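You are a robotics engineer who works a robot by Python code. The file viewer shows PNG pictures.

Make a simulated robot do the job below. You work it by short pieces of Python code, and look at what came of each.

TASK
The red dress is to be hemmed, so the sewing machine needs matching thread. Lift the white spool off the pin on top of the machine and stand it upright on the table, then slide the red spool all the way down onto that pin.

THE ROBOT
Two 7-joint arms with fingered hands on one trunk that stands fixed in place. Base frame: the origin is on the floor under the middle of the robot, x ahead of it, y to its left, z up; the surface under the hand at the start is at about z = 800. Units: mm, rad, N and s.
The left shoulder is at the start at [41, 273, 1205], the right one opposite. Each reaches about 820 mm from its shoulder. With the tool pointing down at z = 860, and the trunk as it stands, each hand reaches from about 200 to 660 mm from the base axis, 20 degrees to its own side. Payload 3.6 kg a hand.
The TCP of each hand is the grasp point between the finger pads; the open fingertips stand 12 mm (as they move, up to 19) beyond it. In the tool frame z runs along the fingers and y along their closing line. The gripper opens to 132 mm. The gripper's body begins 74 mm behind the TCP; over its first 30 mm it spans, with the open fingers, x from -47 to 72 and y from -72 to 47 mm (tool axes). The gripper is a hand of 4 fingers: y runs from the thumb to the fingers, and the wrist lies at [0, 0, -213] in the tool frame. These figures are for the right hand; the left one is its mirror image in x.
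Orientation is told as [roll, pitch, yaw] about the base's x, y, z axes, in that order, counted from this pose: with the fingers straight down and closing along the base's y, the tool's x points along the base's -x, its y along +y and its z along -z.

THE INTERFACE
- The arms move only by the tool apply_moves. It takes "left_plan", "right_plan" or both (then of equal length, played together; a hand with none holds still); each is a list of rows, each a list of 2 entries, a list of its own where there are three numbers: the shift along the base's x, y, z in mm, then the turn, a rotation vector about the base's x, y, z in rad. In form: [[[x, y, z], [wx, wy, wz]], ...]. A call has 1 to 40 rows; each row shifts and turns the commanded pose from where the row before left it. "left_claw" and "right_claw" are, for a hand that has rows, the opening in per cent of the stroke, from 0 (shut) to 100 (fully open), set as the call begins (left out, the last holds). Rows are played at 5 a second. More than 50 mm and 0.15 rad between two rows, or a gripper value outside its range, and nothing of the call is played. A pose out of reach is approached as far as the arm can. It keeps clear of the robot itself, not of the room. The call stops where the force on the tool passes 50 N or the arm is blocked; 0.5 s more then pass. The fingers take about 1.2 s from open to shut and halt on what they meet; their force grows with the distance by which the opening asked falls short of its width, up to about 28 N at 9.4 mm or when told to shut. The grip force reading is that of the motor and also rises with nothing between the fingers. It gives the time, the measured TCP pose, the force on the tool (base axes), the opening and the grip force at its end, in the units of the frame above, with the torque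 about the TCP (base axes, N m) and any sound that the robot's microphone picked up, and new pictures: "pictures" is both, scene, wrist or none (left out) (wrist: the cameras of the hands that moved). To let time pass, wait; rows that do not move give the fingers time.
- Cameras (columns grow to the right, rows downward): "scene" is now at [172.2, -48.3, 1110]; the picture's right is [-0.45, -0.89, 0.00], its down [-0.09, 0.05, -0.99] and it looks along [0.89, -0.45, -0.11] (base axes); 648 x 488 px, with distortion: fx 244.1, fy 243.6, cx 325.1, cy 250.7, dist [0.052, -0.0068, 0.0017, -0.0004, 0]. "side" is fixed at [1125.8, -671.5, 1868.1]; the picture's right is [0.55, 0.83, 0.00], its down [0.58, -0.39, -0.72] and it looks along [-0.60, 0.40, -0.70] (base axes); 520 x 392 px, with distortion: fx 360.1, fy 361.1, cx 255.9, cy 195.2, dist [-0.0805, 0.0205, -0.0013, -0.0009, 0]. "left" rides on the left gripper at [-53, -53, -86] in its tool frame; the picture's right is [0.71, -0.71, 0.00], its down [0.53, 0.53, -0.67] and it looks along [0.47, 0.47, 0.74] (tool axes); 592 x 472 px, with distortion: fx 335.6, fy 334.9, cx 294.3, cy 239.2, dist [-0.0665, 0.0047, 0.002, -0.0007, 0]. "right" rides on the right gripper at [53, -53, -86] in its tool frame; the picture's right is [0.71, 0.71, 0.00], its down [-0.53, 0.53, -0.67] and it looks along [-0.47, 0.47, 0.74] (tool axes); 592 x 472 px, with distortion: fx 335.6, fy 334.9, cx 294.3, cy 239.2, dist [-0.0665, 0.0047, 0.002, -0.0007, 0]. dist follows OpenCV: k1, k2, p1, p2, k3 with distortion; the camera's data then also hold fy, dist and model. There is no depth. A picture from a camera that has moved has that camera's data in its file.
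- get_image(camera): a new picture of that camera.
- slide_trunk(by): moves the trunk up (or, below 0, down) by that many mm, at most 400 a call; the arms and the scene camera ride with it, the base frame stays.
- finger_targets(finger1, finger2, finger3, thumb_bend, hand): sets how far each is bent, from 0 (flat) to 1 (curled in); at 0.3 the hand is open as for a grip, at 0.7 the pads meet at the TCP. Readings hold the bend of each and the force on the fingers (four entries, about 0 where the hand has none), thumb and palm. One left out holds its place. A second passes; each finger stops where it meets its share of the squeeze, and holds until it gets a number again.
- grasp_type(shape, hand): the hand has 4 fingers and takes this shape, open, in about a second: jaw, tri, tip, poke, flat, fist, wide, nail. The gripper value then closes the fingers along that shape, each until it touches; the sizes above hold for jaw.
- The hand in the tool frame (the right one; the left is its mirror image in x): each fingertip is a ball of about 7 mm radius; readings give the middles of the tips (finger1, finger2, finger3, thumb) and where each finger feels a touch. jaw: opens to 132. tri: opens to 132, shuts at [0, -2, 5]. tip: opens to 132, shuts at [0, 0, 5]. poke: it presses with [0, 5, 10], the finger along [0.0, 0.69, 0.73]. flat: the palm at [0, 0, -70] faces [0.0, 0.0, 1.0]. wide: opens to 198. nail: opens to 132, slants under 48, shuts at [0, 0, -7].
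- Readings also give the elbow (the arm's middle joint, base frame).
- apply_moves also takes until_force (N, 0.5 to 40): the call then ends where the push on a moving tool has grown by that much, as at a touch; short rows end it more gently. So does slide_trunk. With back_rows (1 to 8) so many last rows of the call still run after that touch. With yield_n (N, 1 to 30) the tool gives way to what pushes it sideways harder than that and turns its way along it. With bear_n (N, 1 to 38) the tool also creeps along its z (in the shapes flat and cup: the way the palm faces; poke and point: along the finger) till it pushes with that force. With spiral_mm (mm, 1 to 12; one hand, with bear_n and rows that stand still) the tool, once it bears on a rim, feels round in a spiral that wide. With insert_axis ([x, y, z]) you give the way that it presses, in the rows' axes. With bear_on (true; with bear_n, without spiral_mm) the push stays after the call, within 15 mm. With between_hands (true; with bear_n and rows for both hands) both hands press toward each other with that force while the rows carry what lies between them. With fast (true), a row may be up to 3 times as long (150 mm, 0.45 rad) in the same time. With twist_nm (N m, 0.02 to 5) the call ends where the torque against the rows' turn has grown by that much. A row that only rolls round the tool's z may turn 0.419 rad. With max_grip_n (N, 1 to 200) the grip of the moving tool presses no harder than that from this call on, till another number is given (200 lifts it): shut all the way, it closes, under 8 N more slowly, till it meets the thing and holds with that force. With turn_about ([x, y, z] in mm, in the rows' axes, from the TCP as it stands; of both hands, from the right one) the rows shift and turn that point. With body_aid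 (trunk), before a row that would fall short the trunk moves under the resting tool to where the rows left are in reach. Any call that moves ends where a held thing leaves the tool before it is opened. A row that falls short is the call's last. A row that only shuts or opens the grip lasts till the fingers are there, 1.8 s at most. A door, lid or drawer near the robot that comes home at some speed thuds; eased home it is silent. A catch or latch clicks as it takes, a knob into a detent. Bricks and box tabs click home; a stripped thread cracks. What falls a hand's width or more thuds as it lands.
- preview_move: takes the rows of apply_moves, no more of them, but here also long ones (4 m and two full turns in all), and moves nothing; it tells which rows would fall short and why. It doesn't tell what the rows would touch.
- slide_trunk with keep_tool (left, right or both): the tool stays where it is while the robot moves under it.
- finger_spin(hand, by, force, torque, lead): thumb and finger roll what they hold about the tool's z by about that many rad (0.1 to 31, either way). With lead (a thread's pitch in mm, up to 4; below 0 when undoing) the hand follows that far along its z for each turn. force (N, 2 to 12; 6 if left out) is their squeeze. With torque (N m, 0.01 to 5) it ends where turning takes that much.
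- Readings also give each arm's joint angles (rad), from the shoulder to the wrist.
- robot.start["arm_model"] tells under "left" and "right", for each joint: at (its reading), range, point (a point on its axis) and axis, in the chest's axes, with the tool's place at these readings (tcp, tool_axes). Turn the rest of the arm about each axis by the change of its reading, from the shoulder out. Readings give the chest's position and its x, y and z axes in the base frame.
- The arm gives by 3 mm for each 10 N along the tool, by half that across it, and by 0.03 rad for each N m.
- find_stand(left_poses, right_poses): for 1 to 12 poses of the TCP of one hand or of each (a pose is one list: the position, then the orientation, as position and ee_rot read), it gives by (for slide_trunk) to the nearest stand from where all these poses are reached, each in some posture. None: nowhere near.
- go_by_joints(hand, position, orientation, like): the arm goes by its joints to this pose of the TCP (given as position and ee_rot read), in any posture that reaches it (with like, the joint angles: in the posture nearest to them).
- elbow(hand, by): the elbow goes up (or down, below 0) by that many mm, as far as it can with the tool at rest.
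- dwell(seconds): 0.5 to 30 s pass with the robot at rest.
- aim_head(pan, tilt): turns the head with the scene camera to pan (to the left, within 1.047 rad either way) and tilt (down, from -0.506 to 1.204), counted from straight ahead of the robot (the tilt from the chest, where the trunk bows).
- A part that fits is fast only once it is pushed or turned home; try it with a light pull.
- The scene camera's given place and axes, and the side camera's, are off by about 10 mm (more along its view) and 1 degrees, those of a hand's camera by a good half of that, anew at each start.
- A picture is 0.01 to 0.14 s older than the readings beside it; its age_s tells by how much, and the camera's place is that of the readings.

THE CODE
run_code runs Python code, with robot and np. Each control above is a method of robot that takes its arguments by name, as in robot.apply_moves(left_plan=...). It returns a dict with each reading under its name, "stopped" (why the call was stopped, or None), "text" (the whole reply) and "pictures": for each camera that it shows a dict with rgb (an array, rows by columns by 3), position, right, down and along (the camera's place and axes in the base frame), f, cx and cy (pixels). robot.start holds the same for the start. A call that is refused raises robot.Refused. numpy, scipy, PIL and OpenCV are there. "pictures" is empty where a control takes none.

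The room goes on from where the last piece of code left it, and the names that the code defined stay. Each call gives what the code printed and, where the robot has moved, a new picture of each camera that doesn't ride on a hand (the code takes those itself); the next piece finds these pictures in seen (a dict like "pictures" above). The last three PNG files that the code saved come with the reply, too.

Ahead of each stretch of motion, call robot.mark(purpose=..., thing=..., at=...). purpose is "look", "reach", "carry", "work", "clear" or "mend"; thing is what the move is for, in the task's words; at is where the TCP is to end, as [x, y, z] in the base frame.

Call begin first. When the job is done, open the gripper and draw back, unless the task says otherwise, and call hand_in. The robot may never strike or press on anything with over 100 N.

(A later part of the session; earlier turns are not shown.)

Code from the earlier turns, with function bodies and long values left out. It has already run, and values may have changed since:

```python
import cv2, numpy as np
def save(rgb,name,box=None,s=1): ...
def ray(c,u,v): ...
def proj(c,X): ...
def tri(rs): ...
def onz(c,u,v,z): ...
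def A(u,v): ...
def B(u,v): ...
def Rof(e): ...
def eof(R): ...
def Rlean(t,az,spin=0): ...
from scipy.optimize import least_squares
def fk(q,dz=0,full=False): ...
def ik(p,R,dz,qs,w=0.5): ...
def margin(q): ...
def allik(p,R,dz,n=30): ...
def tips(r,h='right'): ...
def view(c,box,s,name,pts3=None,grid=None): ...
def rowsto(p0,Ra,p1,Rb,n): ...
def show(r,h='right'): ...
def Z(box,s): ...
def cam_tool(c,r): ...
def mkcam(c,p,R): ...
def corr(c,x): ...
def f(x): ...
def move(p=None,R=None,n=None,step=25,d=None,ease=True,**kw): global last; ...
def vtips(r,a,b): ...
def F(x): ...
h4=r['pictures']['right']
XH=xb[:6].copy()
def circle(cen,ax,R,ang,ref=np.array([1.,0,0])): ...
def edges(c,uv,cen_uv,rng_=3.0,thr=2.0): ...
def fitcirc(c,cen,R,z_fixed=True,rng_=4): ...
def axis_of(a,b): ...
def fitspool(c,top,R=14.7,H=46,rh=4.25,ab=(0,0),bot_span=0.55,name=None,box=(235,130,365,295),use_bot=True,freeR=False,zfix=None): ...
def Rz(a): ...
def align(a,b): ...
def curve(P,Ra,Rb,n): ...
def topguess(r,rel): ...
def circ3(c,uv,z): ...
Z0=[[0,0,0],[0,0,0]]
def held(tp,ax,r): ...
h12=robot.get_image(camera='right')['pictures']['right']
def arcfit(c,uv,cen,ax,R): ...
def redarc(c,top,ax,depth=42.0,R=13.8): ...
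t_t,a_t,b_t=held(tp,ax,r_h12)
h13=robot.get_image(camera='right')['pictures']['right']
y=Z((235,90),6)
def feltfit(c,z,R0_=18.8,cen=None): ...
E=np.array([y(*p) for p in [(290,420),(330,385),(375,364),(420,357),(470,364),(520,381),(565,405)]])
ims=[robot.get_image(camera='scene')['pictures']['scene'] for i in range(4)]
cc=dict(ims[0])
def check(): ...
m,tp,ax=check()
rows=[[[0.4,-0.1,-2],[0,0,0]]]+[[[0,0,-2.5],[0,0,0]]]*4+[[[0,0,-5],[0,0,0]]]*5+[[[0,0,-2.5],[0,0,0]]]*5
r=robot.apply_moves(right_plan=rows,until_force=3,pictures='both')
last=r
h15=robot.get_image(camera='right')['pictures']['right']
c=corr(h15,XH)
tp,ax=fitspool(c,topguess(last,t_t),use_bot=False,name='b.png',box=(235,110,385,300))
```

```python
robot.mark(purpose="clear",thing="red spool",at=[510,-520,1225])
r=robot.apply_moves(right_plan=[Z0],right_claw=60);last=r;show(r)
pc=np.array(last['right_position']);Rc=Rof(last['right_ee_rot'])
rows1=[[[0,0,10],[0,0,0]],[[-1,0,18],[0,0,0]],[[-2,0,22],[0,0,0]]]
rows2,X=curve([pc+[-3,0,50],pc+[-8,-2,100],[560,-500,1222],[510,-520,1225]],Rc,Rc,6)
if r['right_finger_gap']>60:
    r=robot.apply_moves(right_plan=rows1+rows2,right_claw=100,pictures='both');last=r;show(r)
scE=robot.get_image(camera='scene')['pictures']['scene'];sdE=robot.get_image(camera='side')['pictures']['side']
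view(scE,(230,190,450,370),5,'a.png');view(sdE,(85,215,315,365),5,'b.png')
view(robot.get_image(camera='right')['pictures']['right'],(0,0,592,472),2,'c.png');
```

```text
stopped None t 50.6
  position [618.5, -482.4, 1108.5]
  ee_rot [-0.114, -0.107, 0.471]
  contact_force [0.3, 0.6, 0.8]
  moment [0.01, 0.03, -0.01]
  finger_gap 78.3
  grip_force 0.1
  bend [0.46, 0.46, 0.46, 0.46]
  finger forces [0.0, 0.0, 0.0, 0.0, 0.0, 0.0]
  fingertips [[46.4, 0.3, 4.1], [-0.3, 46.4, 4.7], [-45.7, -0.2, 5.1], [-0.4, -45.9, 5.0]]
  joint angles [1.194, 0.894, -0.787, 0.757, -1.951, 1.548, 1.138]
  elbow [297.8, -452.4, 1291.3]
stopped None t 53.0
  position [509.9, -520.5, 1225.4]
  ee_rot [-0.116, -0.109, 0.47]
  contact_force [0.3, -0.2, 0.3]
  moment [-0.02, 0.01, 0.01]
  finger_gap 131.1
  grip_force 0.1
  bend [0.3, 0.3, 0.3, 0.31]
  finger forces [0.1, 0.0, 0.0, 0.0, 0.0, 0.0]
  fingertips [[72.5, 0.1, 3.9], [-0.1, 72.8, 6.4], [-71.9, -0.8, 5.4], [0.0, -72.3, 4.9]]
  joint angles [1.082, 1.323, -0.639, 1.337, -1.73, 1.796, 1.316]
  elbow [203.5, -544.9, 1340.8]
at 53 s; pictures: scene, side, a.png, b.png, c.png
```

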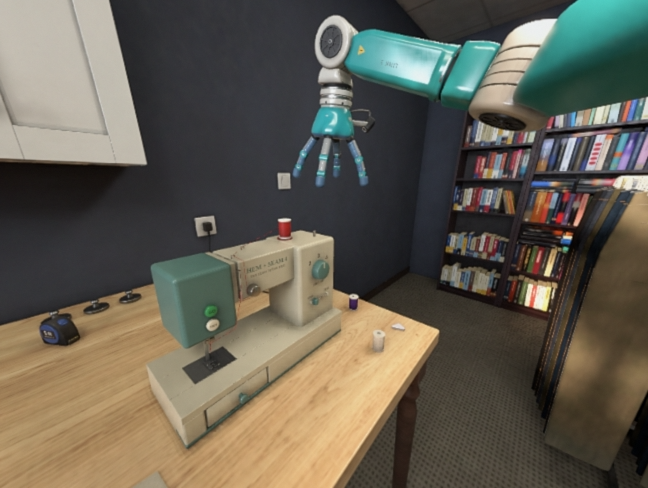

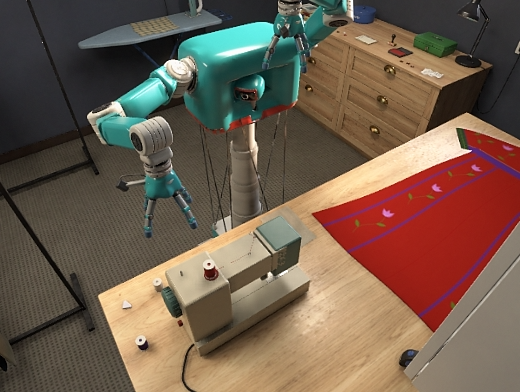

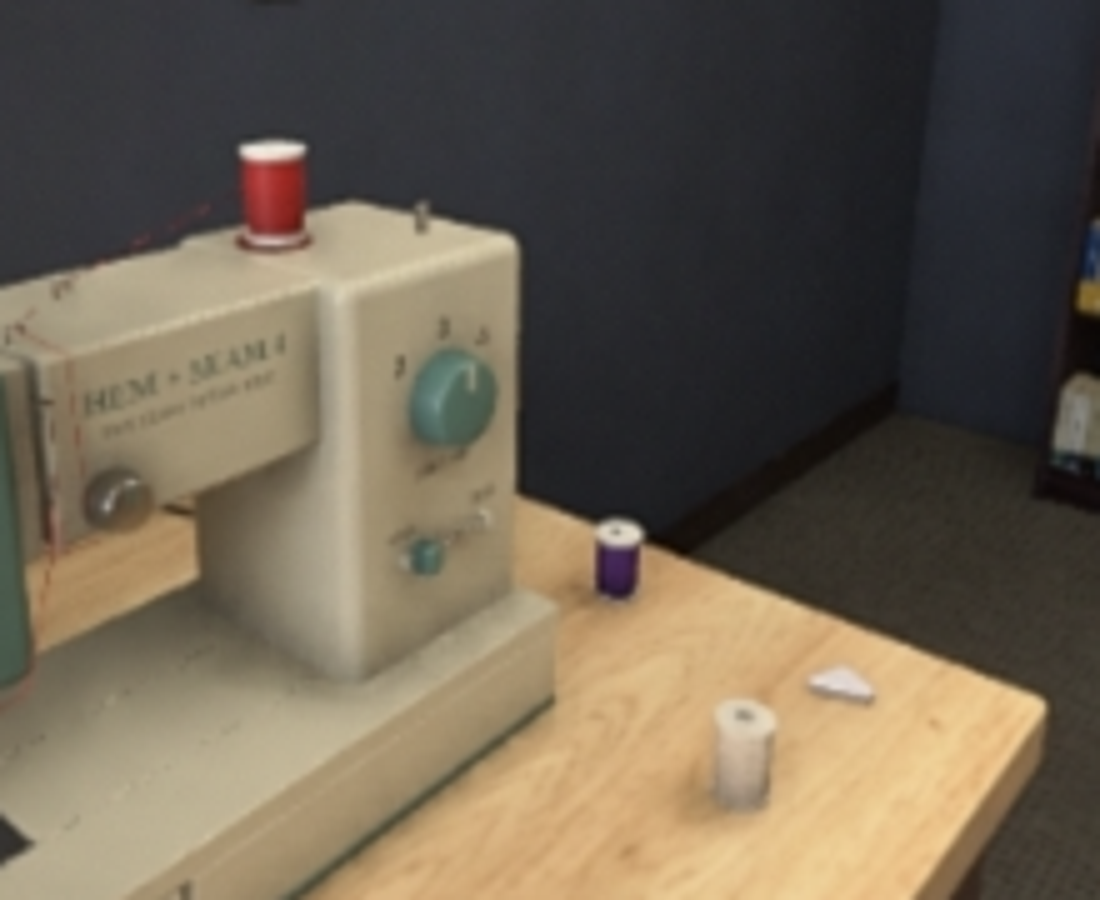

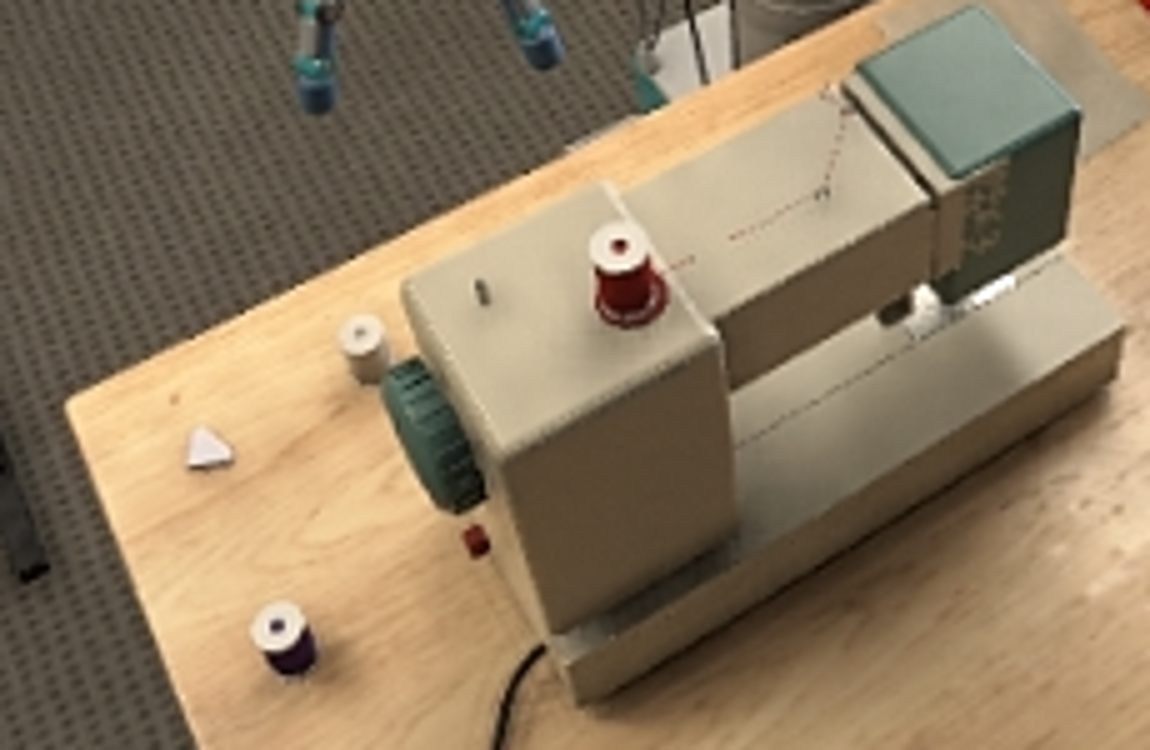

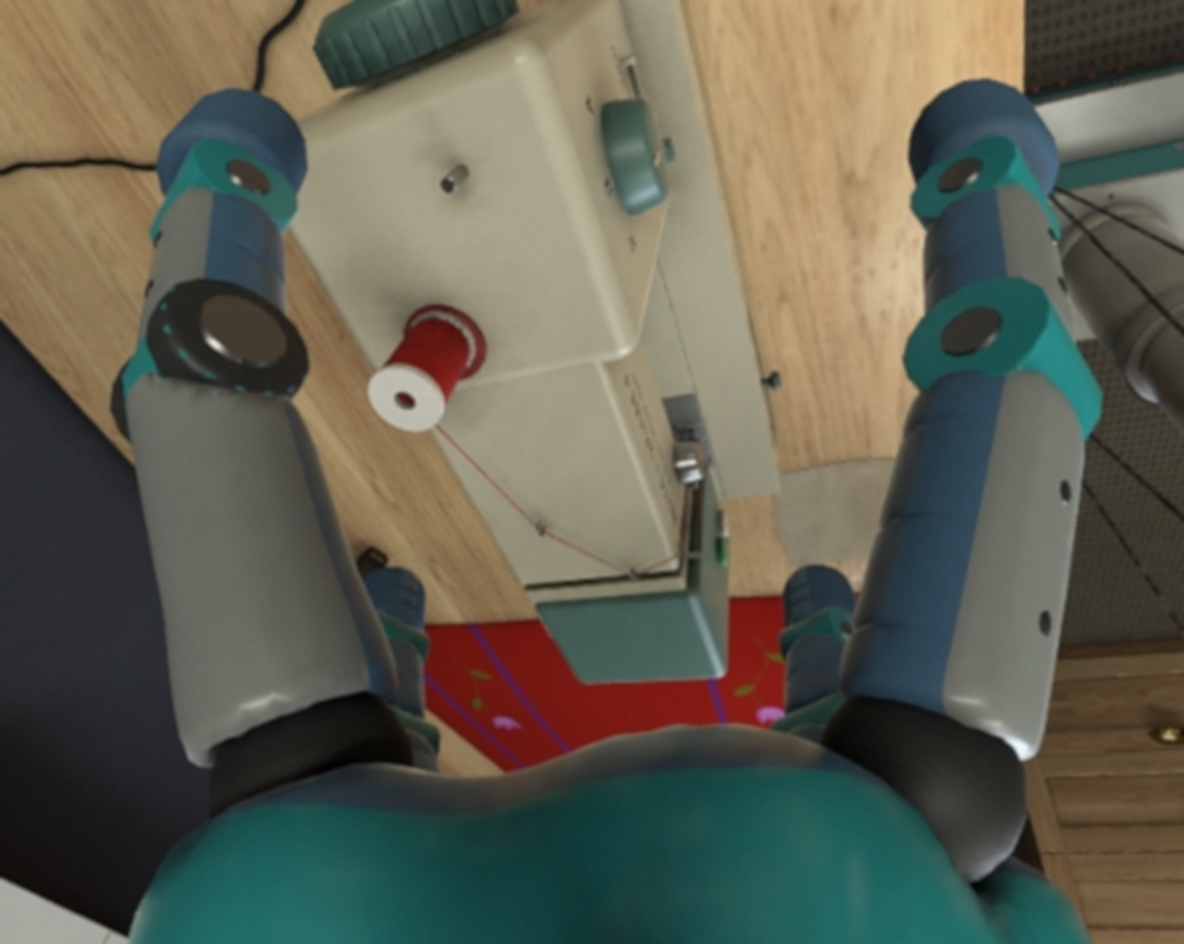

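Request:
hand_in()

```text
Handed in.
```

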